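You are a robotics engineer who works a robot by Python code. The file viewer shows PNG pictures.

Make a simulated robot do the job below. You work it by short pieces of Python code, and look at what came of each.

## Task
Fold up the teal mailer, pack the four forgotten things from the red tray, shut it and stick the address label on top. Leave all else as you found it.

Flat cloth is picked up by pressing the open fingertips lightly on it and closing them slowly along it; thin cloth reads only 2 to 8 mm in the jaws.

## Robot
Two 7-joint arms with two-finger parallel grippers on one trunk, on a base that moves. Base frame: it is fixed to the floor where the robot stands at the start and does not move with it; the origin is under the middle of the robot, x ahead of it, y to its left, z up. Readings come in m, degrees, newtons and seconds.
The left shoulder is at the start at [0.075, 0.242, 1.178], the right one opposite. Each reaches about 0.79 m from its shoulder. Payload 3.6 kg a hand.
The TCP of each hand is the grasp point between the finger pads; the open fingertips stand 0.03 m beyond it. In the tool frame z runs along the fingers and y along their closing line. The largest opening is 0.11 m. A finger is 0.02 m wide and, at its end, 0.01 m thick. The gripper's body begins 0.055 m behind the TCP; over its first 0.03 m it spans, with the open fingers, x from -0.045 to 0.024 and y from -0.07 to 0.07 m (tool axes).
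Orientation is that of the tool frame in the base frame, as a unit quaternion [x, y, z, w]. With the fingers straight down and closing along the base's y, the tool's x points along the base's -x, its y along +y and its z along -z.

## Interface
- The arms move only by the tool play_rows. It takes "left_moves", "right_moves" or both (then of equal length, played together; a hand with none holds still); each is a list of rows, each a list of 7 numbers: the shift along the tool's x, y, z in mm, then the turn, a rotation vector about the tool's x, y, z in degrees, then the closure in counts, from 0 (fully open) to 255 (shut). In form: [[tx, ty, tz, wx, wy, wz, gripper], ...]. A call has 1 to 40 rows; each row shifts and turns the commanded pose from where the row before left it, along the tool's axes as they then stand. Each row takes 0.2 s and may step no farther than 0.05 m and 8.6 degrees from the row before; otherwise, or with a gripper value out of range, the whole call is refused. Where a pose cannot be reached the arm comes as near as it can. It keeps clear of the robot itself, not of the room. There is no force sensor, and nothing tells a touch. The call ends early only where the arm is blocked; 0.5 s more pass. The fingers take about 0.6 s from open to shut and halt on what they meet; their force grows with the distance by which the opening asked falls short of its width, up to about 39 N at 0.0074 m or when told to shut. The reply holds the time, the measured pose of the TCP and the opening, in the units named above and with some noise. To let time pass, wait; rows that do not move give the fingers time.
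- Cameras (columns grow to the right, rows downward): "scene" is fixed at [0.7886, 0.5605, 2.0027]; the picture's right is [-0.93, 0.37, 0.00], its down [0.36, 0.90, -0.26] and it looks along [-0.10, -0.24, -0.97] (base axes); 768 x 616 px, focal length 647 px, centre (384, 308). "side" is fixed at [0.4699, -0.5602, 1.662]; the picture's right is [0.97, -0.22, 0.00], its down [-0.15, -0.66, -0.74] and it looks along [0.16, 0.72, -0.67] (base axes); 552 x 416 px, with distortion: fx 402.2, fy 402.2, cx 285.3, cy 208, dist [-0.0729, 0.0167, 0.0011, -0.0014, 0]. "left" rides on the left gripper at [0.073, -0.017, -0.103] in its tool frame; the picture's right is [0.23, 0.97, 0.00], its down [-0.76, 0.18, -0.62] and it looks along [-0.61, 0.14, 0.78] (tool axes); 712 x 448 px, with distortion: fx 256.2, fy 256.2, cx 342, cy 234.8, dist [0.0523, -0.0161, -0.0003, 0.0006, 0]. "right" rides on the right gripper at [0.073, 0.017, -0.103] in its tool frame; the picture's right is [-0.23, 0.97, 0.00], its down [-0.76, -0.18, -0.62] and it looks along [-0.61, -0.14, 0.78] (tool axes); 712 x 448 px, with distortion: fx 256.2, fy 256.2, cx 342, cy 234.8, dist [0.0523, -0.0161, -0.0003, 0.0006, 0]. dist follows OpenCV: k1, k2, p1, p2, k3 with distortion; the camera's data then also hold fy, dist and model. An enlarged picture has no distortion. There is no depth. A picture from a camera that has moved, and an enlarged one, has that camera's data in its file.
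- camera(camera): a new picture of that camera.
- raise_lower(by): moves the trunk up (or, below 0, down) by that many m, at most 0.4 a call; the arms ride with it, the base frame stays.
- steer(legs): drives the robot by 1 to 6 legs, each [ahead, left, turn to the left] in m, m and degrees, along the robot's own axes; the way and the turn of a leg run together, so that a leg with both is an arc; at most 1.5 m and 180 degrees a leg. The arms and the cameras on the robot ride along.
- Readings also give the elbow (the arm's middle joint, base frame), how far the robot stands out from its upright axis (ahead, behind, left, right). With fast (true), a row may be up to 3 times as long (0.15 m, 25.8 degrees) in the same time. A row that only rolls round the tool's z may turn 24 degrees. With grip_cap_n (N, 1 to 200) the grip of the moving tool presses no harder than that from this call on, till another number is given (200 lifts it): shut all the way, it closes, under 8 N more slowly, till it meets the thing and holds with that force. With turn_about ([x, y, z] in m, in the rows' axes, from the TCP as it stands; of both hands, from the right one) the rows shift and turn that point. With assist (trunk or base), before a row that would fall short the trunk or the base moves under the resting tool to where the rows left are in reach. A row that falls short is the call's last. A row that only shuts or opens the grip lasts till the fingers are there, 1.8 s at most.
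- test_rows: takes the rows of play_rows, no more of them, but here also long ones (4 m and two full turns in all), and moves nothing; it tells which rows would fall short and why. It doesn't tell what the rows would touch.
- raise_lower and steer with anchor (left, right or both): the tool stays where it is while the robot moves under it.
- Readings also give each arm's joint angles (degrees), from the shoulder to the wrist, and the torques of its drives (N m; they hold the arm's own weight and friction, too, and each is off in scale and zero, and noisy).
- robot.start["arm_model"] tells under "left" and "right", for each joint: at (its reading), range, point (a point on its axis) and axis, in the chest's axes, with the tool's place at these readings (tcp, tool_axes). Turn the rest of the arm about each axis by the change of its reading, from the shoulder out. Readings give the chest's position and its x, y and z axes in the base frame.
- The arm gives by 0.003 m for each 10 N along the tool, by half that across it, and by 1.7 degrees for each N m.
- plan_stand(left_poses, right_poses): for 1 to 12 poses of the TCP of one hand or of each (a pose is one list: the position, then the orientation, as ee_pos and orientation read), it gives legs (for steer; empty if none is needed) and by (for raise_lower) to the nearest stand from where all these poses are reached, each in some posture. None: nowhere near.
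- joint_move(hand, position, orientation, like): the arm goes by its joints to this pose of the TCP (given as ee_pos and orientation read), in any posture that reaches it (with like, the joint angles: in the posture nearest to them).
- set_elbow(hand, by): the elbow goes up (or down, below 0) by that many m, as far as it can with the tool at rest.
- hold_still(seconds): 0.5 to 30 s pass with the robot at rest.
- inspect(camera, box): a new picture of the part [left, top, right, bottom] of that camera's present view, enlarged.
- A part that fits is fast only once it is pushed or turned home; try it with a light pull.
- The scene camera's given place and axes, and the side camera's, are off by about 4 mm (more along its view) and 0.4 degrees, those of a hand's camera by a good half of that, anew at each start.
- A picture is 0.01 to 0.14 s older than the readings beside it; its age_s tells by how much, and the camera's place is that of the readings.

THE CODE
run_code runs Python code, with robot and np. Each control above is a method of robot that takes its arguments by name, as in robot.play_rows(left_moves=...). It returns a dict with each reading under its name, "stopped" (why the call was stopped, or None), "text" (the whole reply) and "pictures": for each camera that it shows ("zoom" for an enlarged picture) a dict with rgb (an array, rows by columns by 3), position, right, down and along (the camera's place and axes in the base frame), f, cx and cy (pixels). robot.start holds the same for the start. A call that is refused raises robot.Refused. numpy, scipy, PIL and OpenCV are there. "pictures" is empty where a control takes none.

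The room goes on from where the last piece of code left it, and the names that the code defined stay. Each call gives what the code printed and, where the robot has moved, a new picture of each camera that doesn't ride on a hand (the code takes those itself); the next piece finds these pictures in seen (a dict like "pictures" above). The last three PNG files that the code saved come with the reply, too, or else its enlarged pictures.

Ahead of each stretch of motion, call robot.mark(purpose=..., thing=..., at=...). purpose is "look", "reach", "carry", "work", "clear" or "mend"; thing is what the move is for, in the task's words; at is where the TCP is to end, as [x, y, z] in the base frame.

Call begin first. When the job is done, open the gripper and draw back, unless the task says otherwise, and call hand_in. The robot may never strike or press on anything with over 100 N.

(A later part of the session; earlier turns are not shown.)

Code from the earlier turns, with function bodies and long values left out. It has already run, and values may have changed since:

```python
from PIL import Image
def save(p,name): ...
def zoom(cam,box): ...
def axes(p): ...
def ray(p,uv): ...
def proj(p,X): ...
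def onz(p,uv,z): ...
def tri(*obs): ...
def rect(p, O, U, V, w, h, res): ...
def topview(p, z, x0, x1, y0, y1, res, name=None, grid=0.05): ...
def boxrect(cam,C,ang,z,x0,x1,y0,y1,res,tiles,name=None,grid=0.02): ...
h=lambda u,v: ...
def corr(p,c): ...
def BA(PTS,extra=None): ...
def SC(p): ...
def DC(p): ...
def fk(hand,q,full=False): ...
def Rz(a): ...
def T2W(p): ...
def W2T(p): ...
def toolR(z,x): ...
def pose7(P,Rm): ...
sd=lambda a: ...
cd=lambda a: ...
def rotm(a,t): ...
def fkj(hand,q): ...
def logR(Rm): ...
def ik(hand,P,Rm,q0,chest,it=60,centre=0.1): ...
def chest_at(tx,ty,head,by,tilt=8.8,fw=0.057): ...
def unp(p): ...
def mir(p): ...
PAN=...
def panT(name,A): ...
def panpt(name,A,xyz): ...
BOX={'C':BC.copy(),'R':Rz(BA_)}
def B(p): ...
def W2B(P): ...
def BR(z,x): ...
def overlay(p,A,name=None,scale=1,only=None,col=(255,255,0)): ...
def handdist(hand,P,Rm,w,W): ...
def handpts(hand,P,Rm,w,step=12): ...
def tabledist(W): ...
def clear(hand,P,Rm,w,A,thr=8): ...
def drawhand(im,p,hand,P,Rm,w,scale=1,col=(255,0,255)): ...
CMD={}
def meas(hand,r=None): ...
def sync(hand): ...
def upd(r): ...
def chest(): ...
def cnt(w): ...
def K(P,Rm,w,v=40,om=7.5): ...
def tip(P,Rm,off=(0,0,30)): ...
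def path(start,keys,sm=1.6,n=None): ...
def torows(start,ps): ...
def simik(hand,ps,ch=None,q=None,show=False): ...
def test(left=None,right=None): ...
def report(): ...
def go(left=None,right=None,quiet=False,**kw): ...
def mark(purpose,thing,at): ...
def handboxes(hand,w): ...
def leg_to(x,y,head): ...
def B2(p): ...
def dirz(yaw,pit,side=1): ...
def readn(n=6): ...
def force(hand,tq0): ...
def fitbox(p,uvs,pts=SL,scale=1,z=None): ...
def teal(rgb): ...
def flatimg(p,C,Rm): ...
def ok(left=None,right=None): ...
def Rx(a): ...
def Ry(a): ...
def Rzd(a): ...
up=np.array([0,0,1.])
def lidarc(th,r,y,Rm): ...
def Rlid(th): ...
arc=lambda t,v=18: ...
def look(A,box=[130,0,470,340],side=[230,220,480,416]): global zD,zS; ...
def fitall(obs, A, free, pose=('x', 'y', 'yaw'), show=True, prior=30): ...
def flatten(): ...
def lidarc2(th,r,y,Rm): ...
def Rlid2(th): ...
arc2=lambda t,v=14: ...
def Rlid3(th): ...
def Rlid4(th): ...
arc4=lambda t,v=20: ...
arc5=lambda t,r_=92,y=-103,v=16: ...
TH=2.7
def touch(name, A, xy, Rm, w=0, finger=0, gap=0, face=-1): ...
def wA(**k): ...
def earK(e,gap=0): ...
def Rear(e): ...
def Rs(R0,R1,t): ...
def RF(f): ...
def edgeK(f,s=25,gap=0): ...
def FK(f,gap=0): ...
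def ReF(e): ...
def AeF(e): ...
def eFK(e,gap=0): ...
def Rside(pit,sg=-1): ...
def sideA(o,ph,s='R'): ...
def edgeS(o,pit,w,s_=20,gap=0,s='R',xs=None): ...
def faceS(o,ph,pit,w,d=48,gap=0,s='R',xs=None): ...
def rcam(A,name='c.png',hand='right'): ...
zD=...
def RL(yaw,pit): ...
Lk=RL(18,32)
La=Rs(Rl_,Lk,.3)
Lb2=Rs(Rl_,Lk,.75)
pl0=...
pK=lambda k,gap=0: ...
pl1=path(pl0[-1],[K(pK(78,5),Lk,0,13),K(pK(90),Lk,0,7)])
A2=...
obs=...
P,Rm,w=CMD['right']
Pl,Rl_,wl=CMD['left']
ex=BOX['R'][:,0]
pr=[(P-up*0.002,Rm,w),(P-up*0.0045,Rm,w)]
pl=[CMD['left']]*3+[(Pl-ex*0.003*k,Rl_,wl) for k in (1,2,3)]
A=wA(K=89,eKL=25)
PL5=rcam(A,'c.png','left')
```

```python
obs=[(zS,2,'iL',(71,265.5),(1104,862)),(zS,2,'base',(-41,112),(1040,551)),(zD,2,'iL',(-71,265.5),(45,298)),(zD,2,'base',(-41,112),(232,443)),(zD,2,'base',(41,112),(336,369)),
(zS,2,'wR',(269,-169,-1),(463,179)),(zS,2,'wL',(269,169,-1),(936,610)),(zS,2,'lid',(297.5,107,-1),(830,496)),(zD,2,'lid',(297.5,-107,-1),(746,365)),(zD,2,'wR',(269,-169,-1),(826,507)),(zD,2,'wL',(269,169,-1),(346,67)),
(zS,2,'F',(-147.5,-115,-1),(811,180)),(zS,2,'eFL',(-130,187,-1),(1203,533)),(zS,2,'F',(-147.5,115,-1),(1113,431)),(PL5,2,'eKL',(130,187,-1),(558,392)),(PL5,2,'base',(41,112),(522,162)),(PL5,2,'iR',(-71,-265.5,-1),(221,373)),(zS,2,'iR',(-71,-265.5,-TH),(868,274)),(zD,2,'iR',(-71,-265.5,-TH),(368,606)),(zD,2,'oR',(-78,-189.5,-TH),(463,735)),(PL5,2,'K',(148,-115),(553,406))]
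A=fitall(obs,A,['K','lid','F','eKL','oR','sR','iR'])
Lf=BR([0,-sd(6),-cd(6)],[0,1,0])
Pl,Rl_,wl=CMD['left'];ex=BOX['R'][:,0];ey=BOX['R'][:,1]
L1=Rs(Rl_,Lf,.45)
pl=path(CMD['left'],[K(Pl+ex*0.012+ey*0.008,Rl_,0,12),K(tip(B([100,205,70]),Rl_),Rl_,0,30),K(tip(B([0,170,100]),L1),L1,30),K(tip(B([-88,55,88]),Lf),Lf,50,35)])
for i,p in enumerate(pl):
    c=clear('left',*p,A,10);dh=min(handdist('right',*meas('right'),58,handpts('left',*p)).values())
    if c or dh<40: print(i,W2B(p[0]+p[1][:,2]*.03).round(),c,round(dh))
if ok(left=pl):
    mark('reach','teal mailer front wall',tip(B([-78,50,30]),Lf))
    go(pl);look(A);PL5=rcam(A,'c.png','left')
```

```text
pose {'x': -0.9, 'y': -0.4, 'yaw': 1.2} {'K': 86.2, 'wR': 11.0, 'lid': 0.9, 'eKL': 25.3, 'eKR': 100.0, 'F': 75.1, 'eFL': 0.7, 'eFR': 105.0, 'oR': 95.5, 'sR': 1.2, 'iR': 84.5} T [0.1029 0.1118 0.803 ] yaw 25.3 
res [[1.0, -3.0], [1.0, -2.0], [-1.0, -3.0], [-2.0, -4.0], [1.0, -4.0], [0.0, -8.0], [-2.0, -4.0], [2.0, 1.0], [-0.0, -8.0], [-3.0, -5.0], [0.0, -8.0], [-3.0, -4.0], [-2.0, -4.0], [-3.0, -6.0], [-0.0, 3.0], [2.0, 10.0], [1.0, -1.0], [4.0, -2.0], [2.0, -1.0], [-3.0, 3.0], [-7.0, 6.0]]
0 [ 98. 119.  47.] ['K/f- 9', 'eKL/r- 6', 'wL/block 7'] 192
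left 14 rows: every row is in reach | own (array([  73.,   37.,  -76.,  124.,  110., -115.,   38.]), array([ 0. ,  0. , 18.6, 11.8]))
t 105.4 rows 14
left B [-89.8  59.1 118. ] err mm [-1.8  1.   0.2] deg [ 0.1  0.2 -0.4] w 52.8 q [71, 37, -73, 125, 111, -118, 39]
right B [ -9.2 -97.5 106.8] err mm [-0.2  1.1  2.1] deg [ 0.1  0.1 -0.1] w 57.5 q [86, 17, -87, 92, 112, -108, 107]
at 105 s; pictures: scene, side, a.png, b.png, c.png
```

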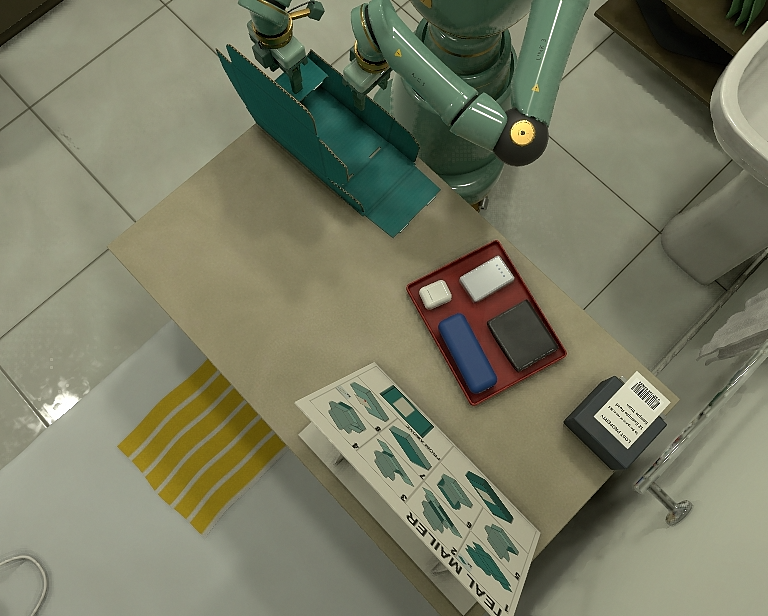

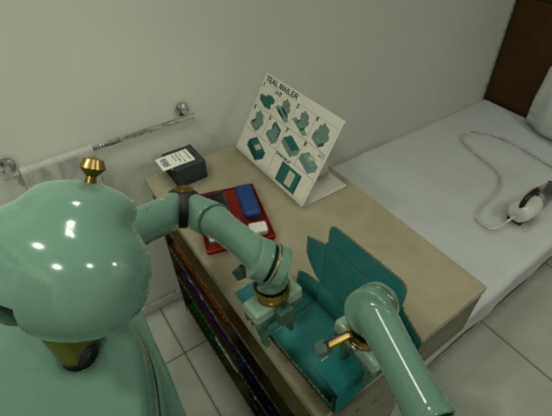

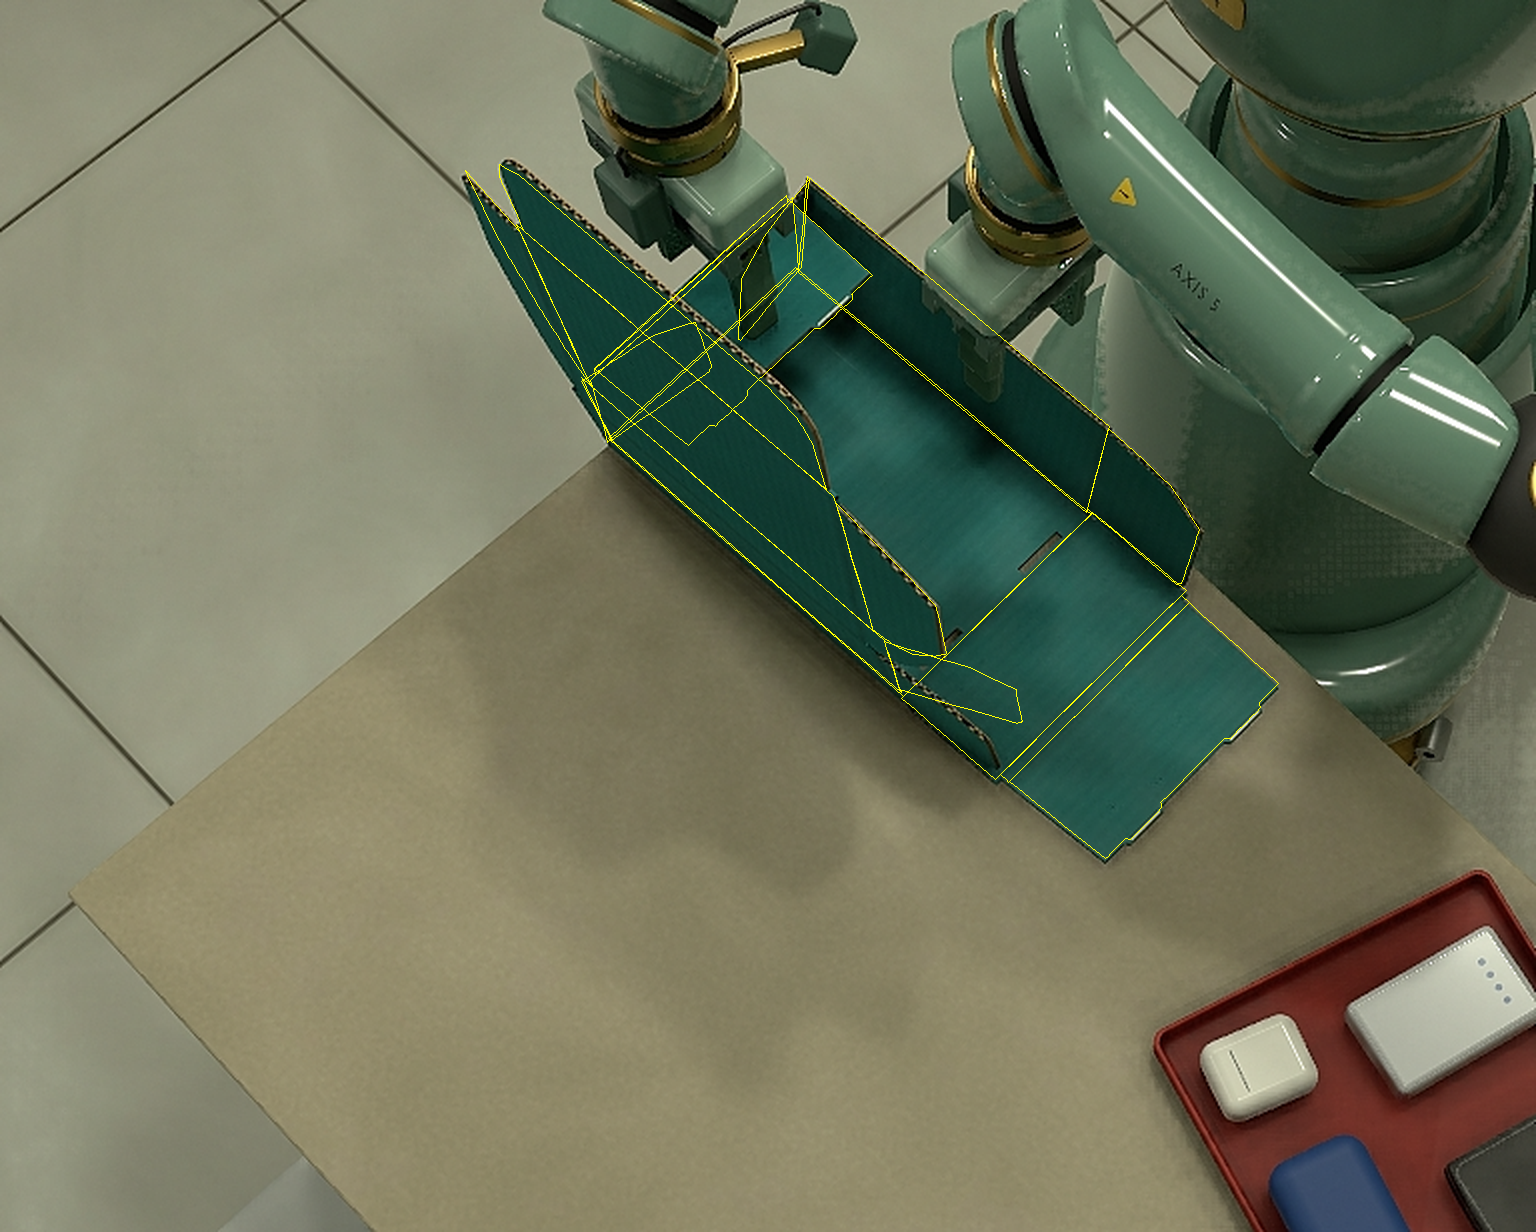

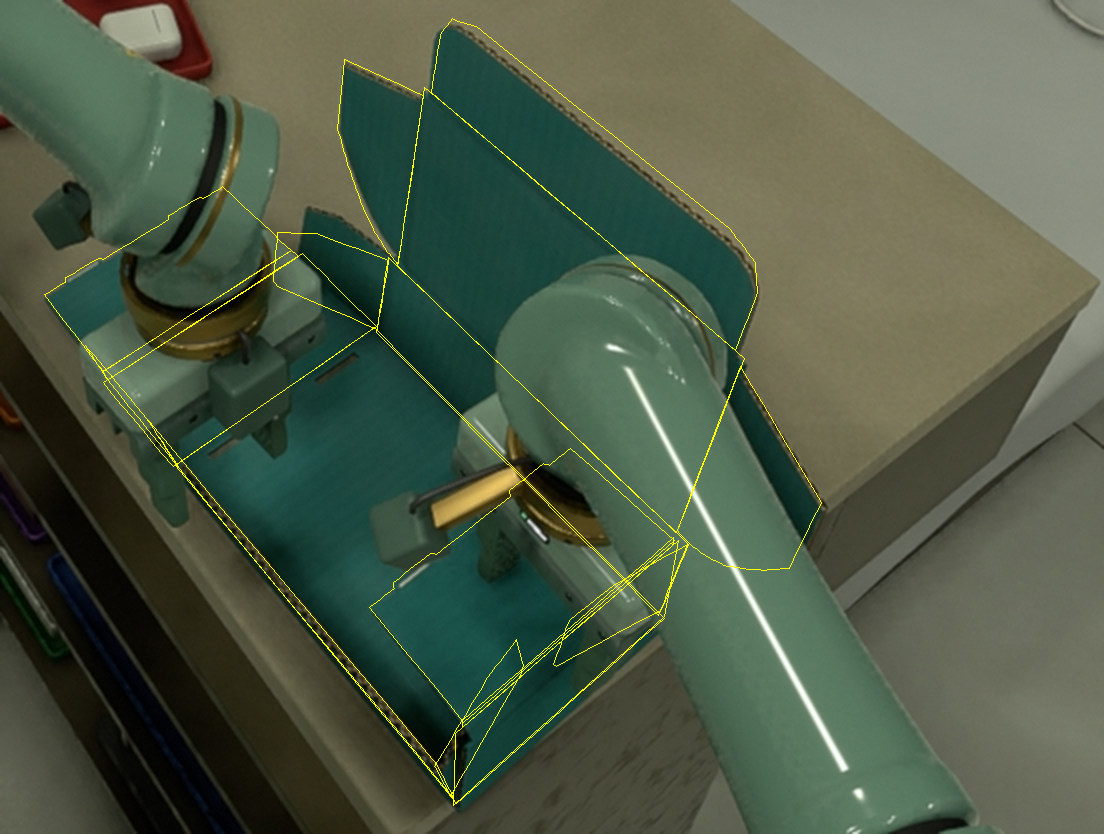

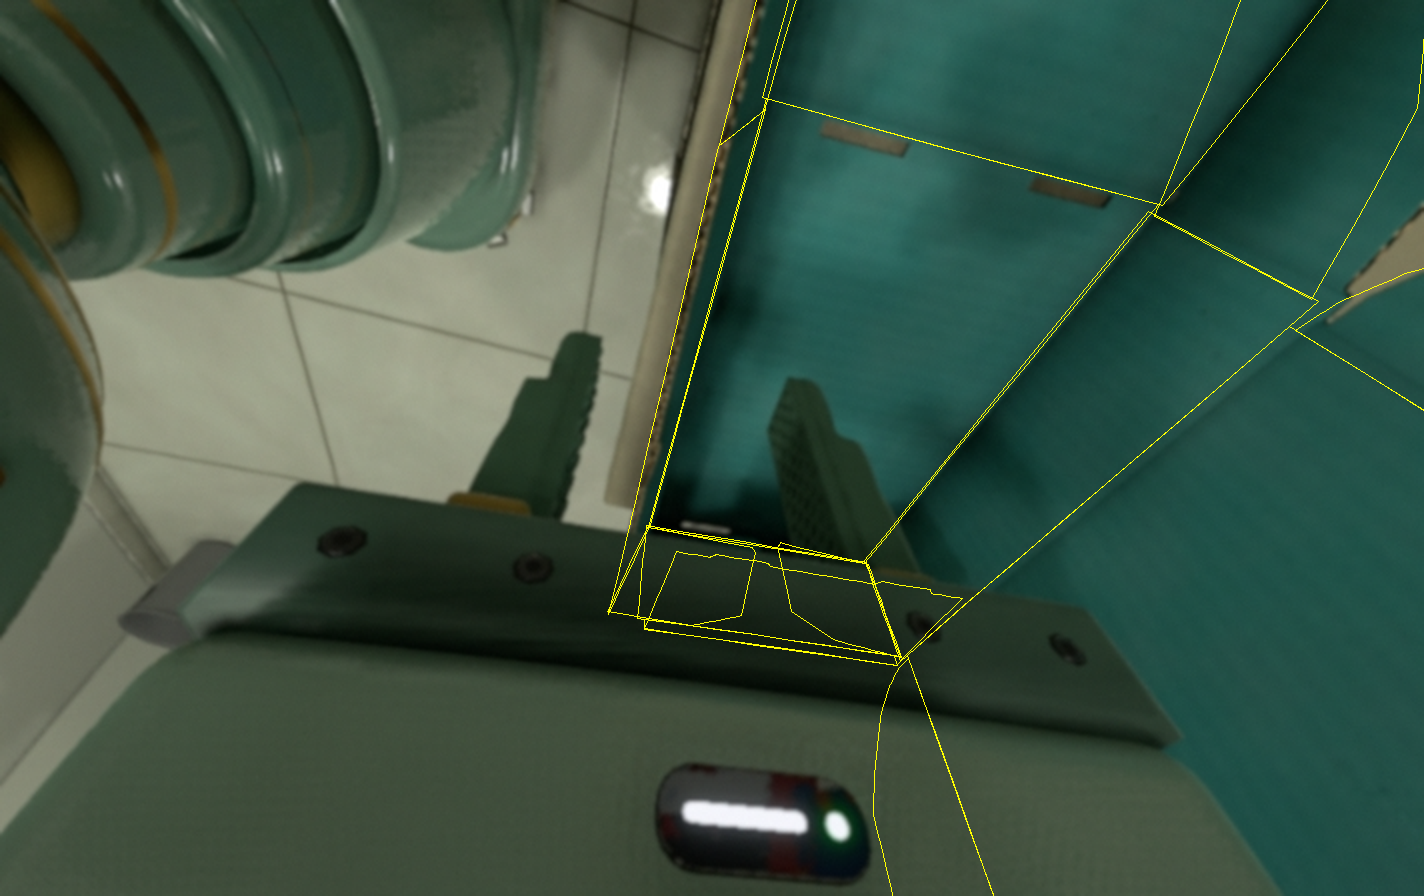

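```python
import inspect as _i
A['eKL']=2
look(A); pl=rcam(A,'c.png','left'); report()
print(Lf, BOX['R'].T@Lf)
print(BOX['R'].T@CMD['right'][1])
```

```text
left B [-89.8  59.1 118. ] err mm [-1.8  1.   0.2] deg [ 0.1  0.2 -0.4] w 52.8 q [71, 37, -73, 125, 111, -118, 39]
right B [ -9.2 -97.5 106.8] err mm [-0.2  1.1  2.1] deg [ 0.1  0.1 -0.1] w 57.5 q [86, 17, -87, 92, 112, -108, 107]
[[-0.4255  0.9038  0.0447]
 [ 0.8989  0.4279 -0.0945]
 [-0.1045  0.     -0.9945]] [[ 0.      1.     -0.    ]
 [ 0.9945  0.     -0.1045]
 [-0.1045  0.     -0.9945]]
[[-0.9976  0.0699  0.    ]
 [ 0.0699  0.9976  0.    ]
 [ 0.      0.     -1.    ]]
at 105 s; pictures: a.png, b.png, c.png
```

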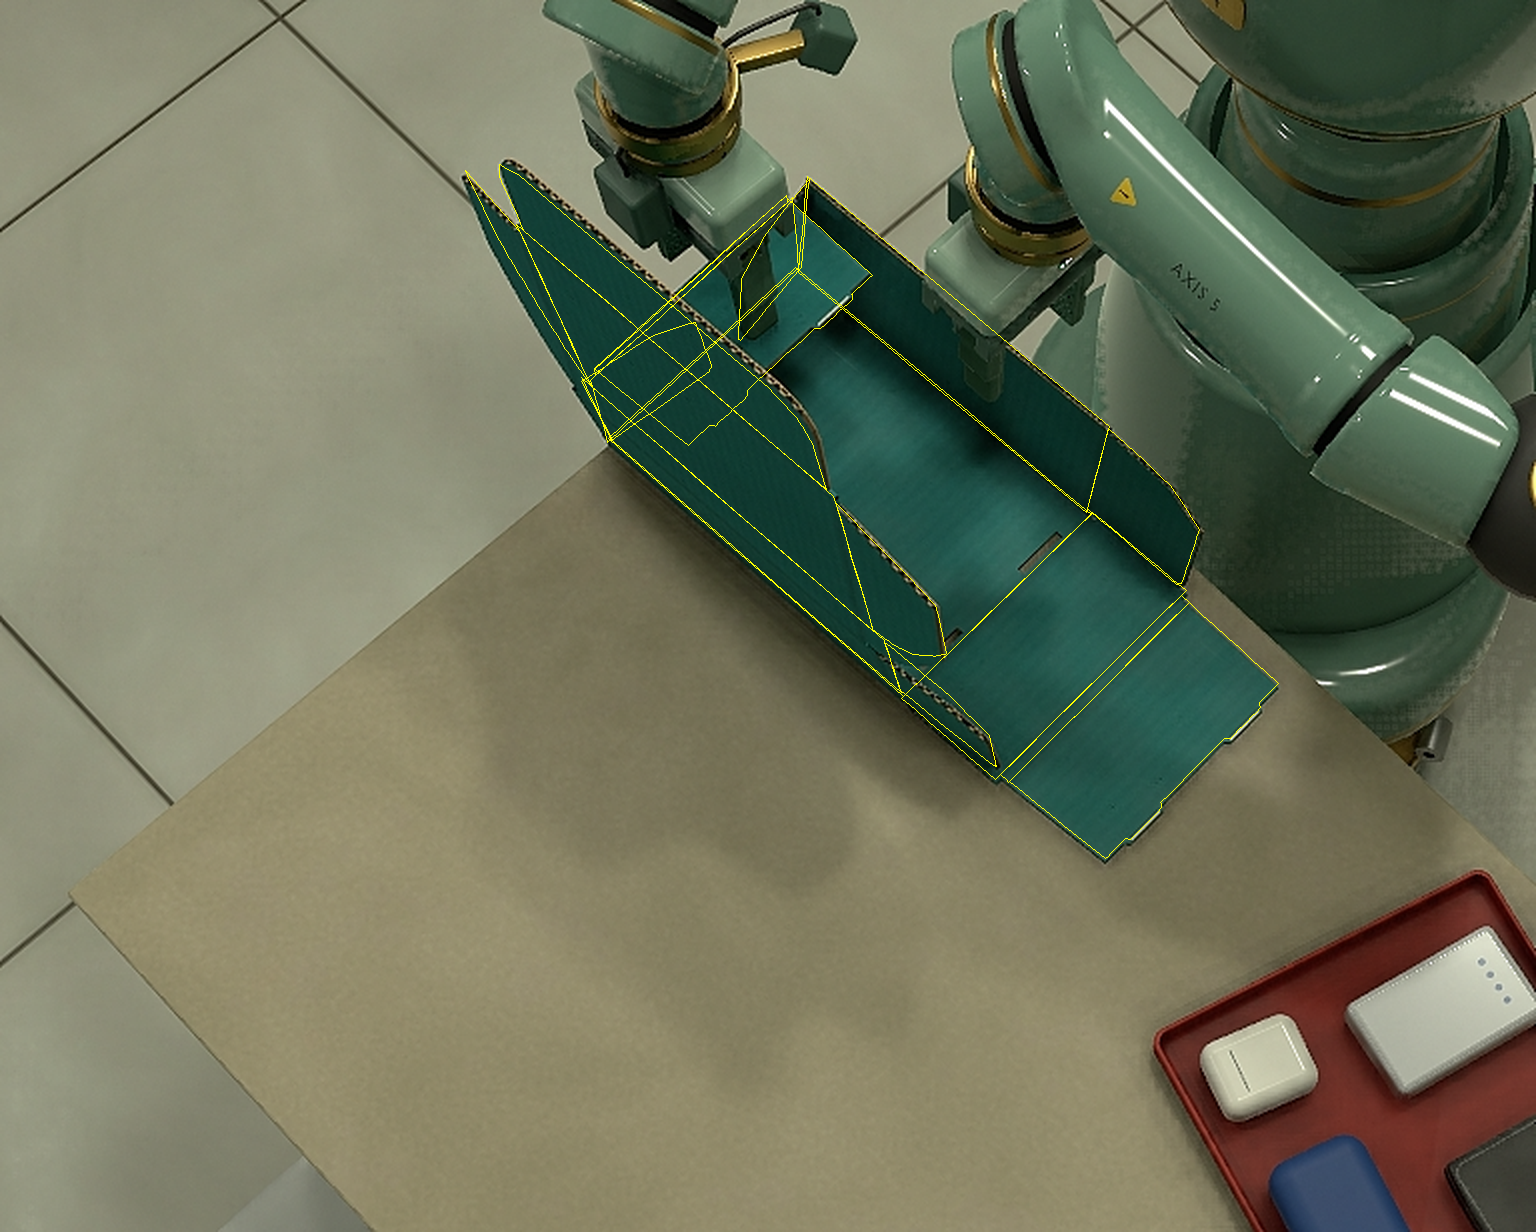

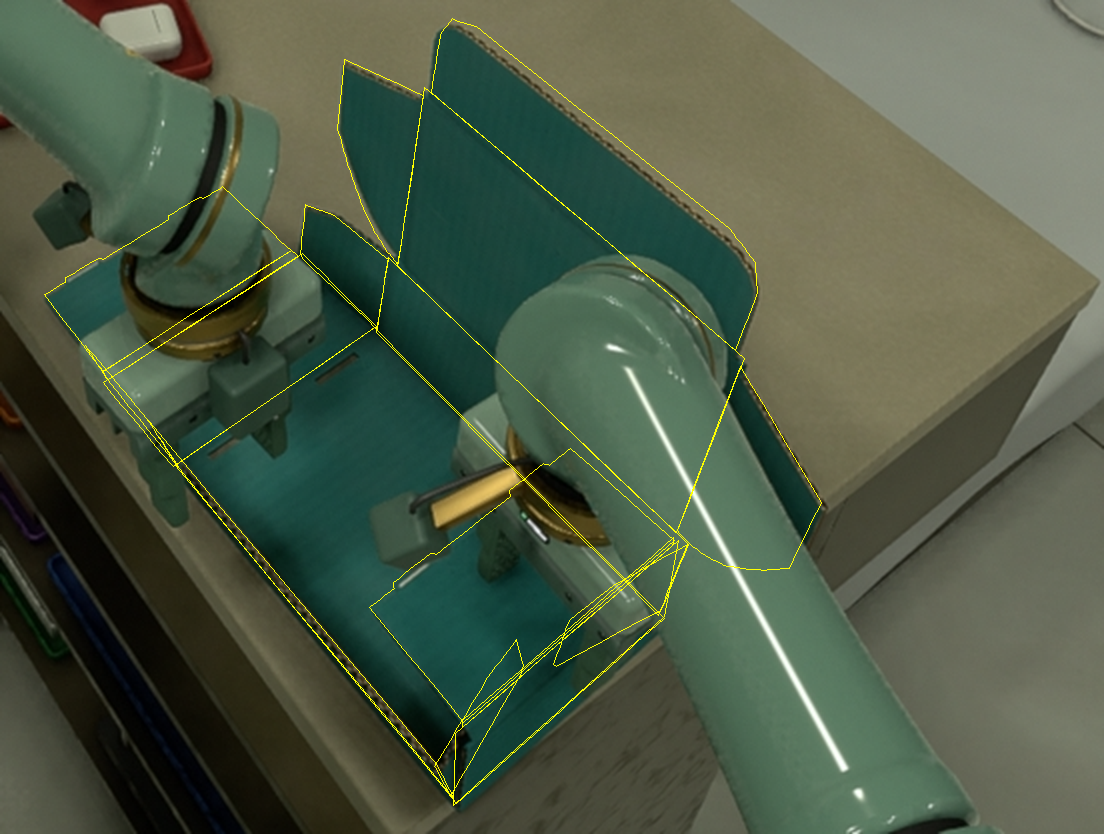

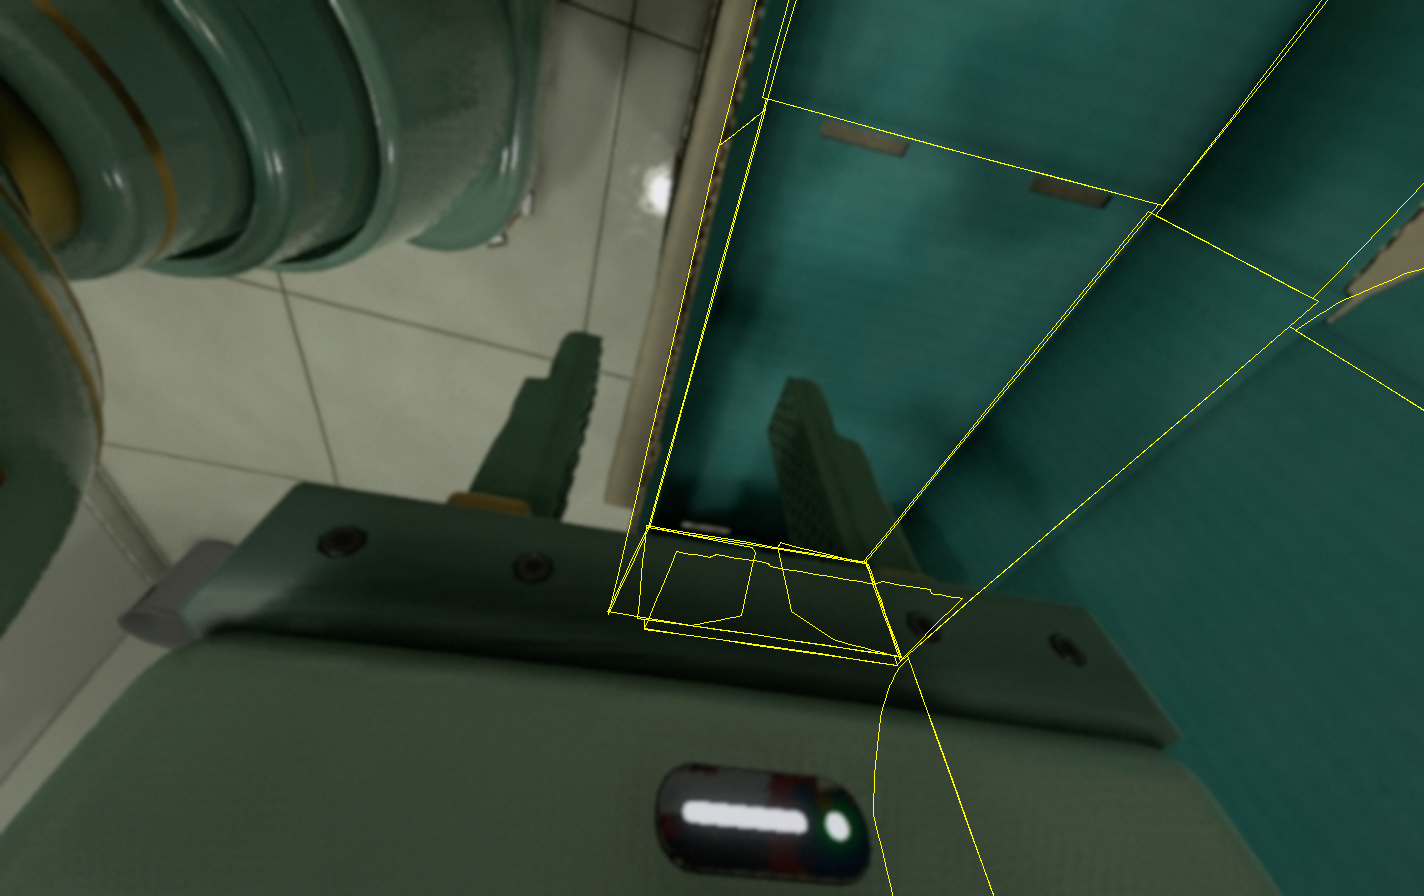

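```python
sync('left')
Pe=B([-77.8,52,63])
pl=path(CMD['left'],[K(B([-87,53,72]),Lf,44,v=25),K(B([-83,52,63]),Lf,26,v=10),K(Pe,Lf,0,v=3)])
for p in pl: print(W2B(p[0]).round(1),round(p[2],1),clear('left',*p,A,5))
if ok(left=pl):
    mark('work','teal mailer: hold the front wall upright',Pe)
    go(left=pl+[pl[-1]]*2)
    A['F']=90
    look(A); pr=rcam(A,'c.png','right')
```

```text
[-89.4  58.2 111.4] 49.1 []
[-88.3  55.9  94.1] 46.9 []
[-86.5  53.5  75.7] 40.8 []
[-83.6  52.3  65.6] 28.7 ['F/r- 4']
[-80.7  52.   63. ] 14.5 ['F/r- -5']
[-78.6  52.   63. ] 4.0 ['F/f- -4']
[-77.8  52.   63. ] 0.0 ['F/f- -1']
left 7 rows: every row is in reach | own (array([  70.,   36.,  -82.,  118.,   99., -105.,   30.]), array([ 0. ,  0. , 19.6,  3.9]))
t 108.0 rows 9
left B [-76.3  51.6  62.2] err mm [ 1.5 -0.4 -0.8] deg [-0.1 -0.5 -0.2] w 2.3 q [61, 35, -72, 119, 99, -114, 30]
right B [ -9.1 -98.2 106.5] err mm [-0.1  0.4  1.8] deg [ 0.3 -0.1 -0.3] w 57.7 q [85, 17, -87, 92, 112, -108, 107]
at 108 s; pictures: scene, side, a.png, b.png, c.png
```

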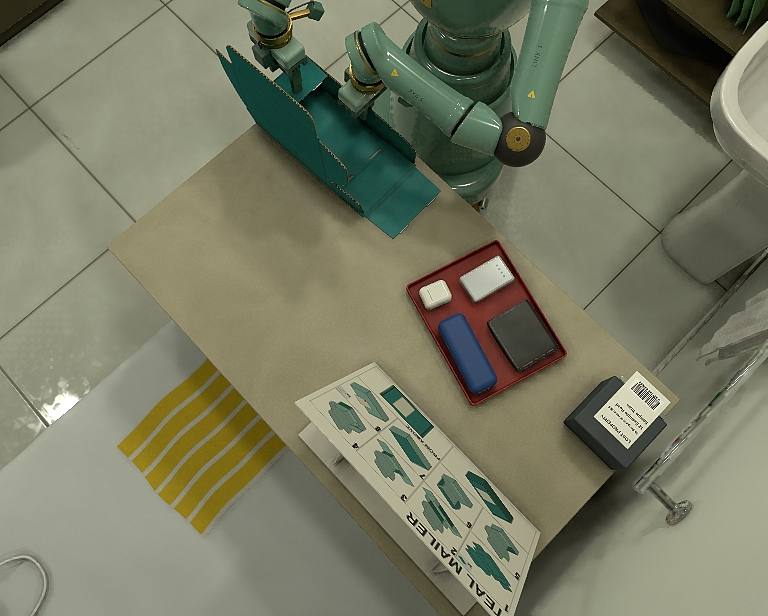

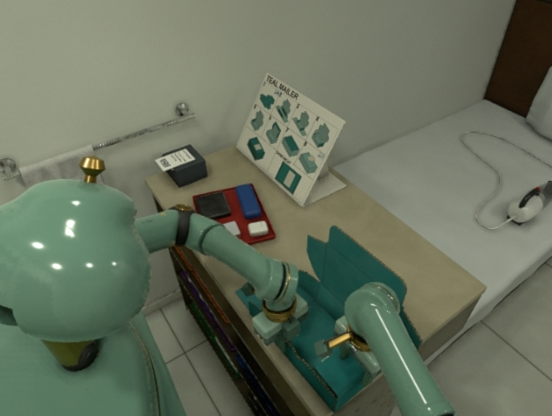

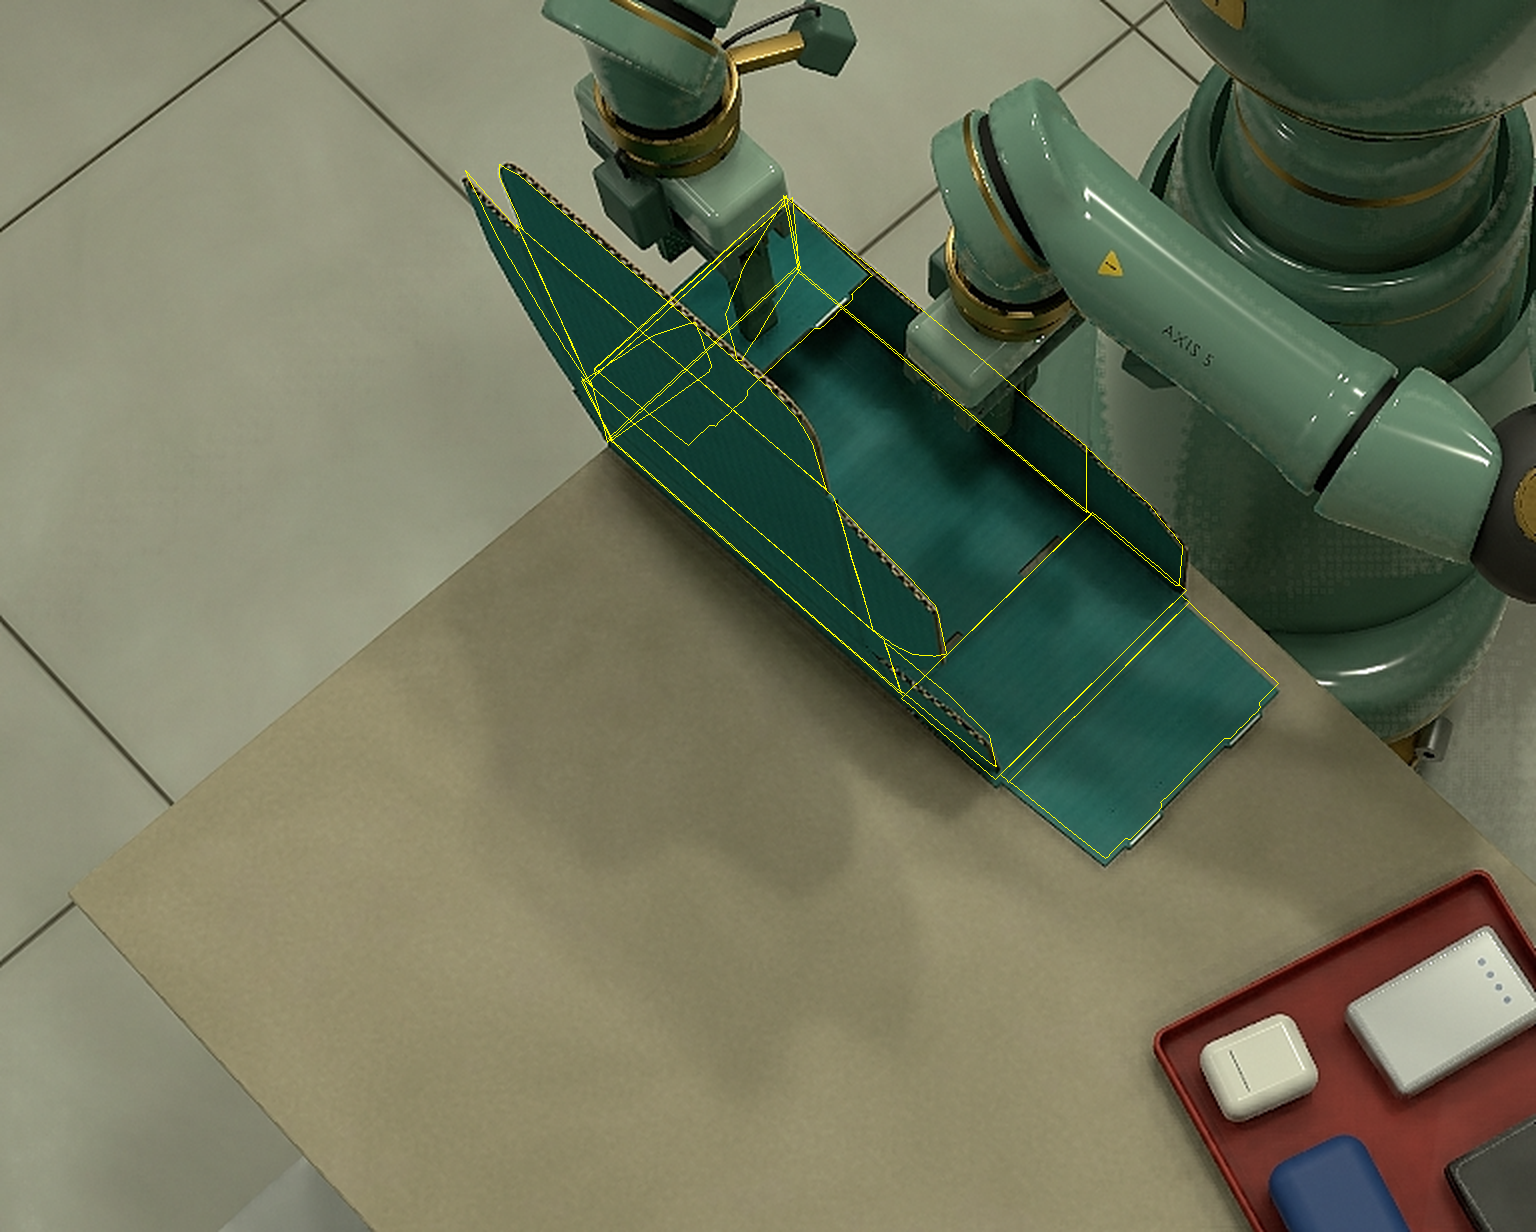

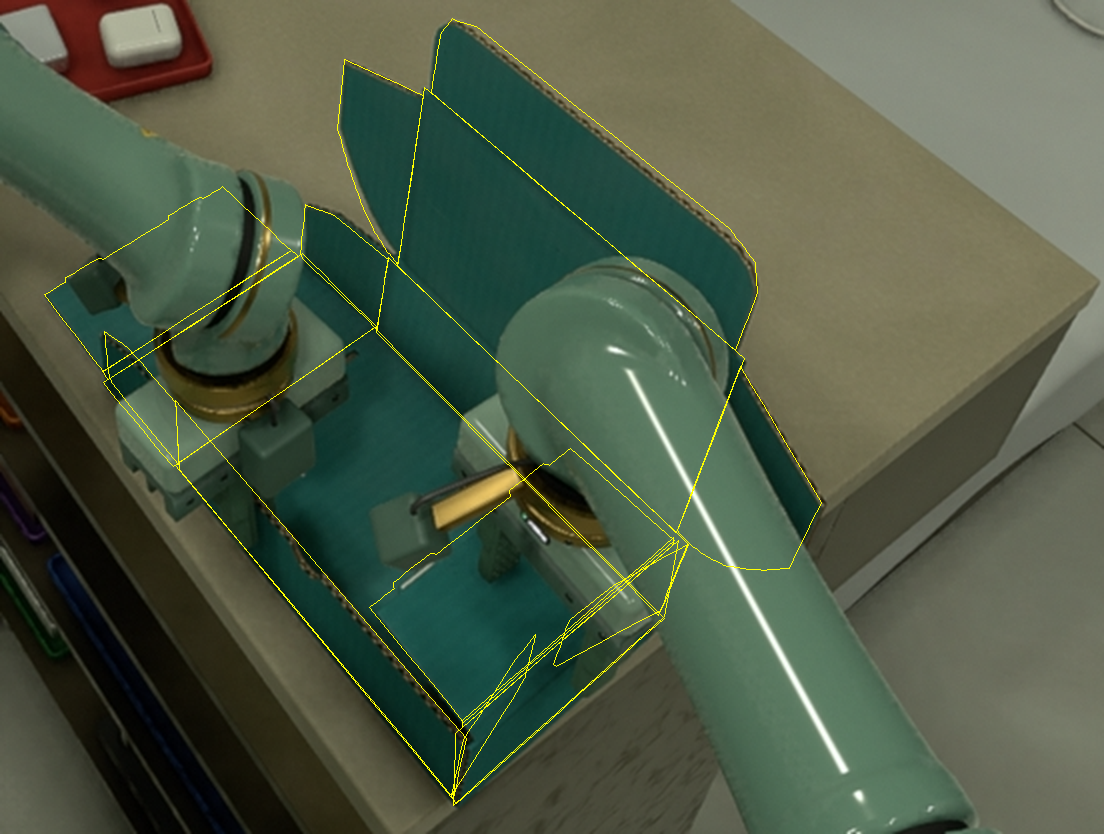

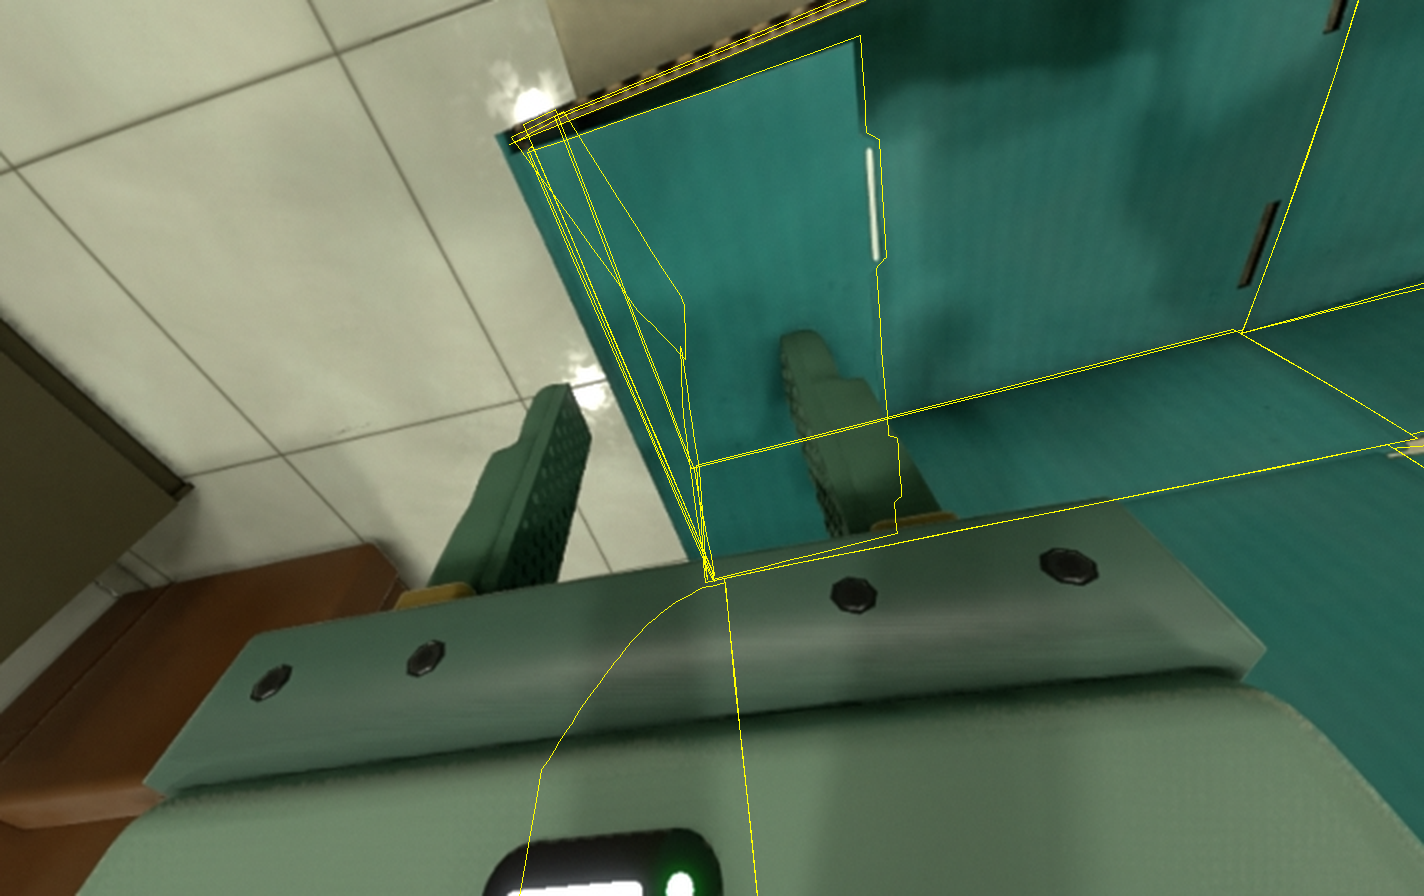

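```python
z=zoom('right',[220,30,330,130]); save(z,'c.png') if 'save' in globals() and False else Image.fromarray(z['rgb']).save('c.png')
z2=zoom('side',[300,350,380,416]); Image.fromarray(z2['rgb']).save('b.png')
z3=zoom('scene',[270,30,350,110]); Image.fromarray(z3['rgb']).save('a.png')
print(PAN['iR'],PAN['sR'],PAN['eFR'])
```

```text
('sR', (0, -196), (-1, 0, 0), [(-73.5, -196), (-71, -265.5), (-55, -265.5), (-53, -268), (-28, -268), (-26, -265.5), (26, -265.5), (28, -268), (53, -268), (55, -265.5), (71, -265.5), (73.5, -196)]) ('oR', (0, -189.5), (-1, 0, 0), [(-74, -189.5), (-74, -196), (74, -196), (74, -189.5)]) ('F', (0, -115), (-1, 0, 0), [(-80, -115), (-80, -184), (-84, -187), (-130, -187), (-143, -162), (-146, -115)])
at 108 s; pictures: c.png, b.png, a.png
```

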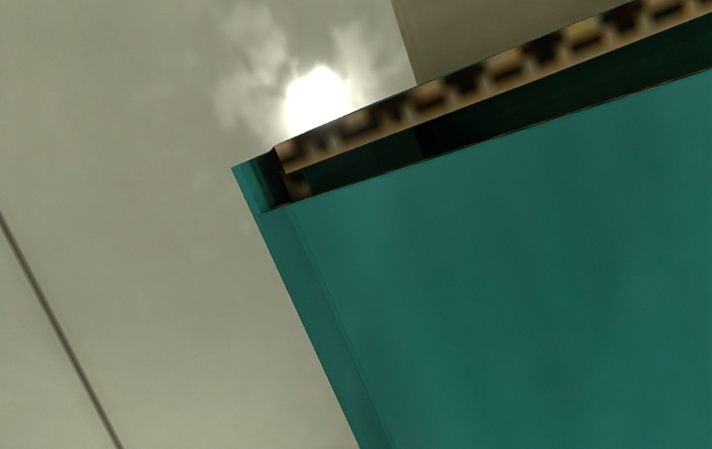

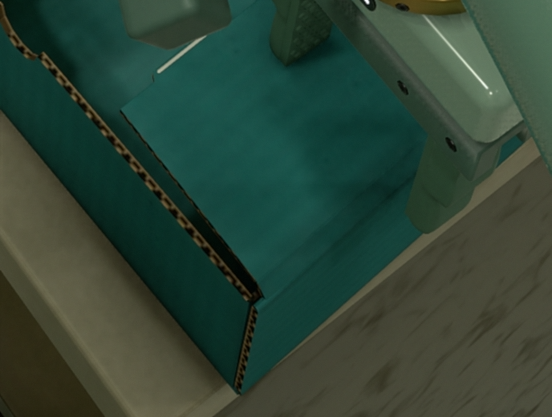

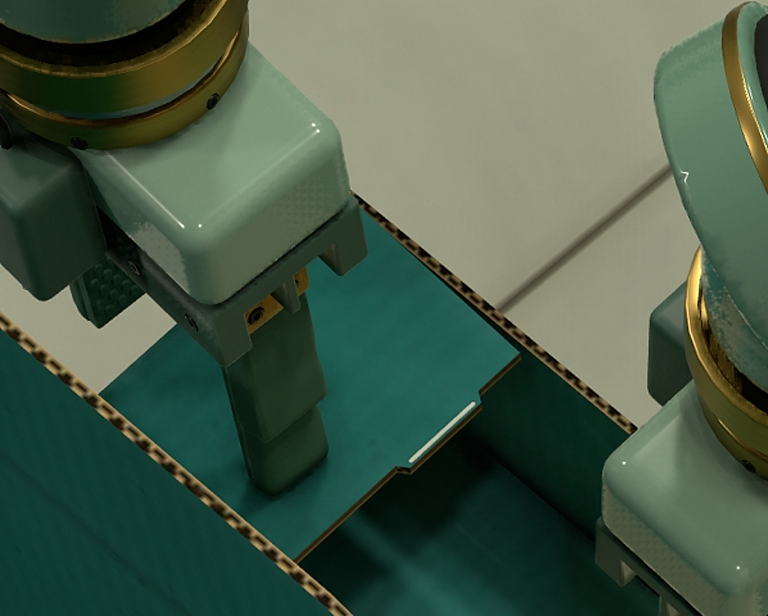

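```python
A.update(F=90,oR=91,sR=60,iR=27,eFR=92,eKR=92)
obs=[(zS,2,'iL',(-71,265.5,0),(1279,691)),(zS,2,'iL',(71,265.5,0),(1105,865)),
     (zD,2,'F',(-147.5,-115,-TH),(462,737)),
     (pr,2,'iR',(-71,-265.5,-TH),(853,42)),(pr,2,'sR',(-74,-196,-TH),(530,153)),(pr,2,'oR',(-76.5,-189.5,-TH),(511,153))]
A2=fitall(obs[:2],A,[],pose=('x','y'))
Rv=BR([0,0,-1],[-1,0,0])
def rollpose(th,r,yo,sg=-1,x=-8,Rm=None):
    yi=111.5-r*cd(th)-TH*sd(th);z=71.5-r*sd(th)+TH*cd(th)
    return B([x,sg*(yi+yo)/2,z+30]),(Rv if Rm is None else Rm),yo-yi
ks=[K(*rollpose(15,43,126),v=8,om=3),K(*rollpose(35,44,124.5),v=8),K(*rollpose(55,46,123),v=8),K(*rollpose(72,47,122),v=6)]
pr_=path(CMD['right'],ks)
for p in pr_: print(W2B(p[0]).round(1),round(p[2],1))
if ok(right=pr_):
    mark('work','teal mailer: roll the right inner wall in',pr_[-1][0])
    go(right=pr_)
    A.update(oR=90,sR=85,iR=77)
    look(A); pr=rcam(A,'c.png','right')
```

```text
pose {'x': 1.5, 'y': 3.8} {'K': 86.2, 'wR': 11.0, 'lid': 0.9, 'eKL': 2.0, 'eKR': 92.0, 'F': 90.0, 'eFL': 0.7, 'eFR': 92.0, 'oR': 91.0, 'sR': 60.0, 'iR': 27.0} T [0.1057 0.1147 0.803 ] yaw 25.3 
res [[-0.0, -1.0], [0.0, 1.0]]
[ -11.3 -100.7  102.6] 57.8
[ -9.5 -99.   97.1] 57.1
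[ -8.2 -98.2  90.1] 55.3
[ -8.  -98.8  82.9] 52.4
[  -8.  -100.1   75.6] 48.1
[  -8.  -102.1   68.7] 42.5
[  -8.  -104.7   62.9] 35.9
[  -8.  -107.2   59.1] 29.9
[  -8.  -108.2   57.6] 27.6
right 9 rows: every row is in reach | own (array([  81.,   17.,  -89.,   88.,  105., -102.,   97.]), array([ 0. ,  0. , 39.3,  2.5]))
t 111.1 rows 9
left B [-79.1  48.9  62.2] err mm [ 1.6 -0.3 -0.8] deg [-0.3 -0.6 -0.1] w 2.3 q [61, 35, -72, 119, 99, -114, 31]
right B [  -8.9 -107.5   58.8] err mm [-0.9  0.7  1.2] deg [0.2 0.1 0.2] w 27.7 q [79, 17, -86, 89, 104, -105, 98]
at 111 s; pictures: scene, side, a.png, b.png, c.png
```

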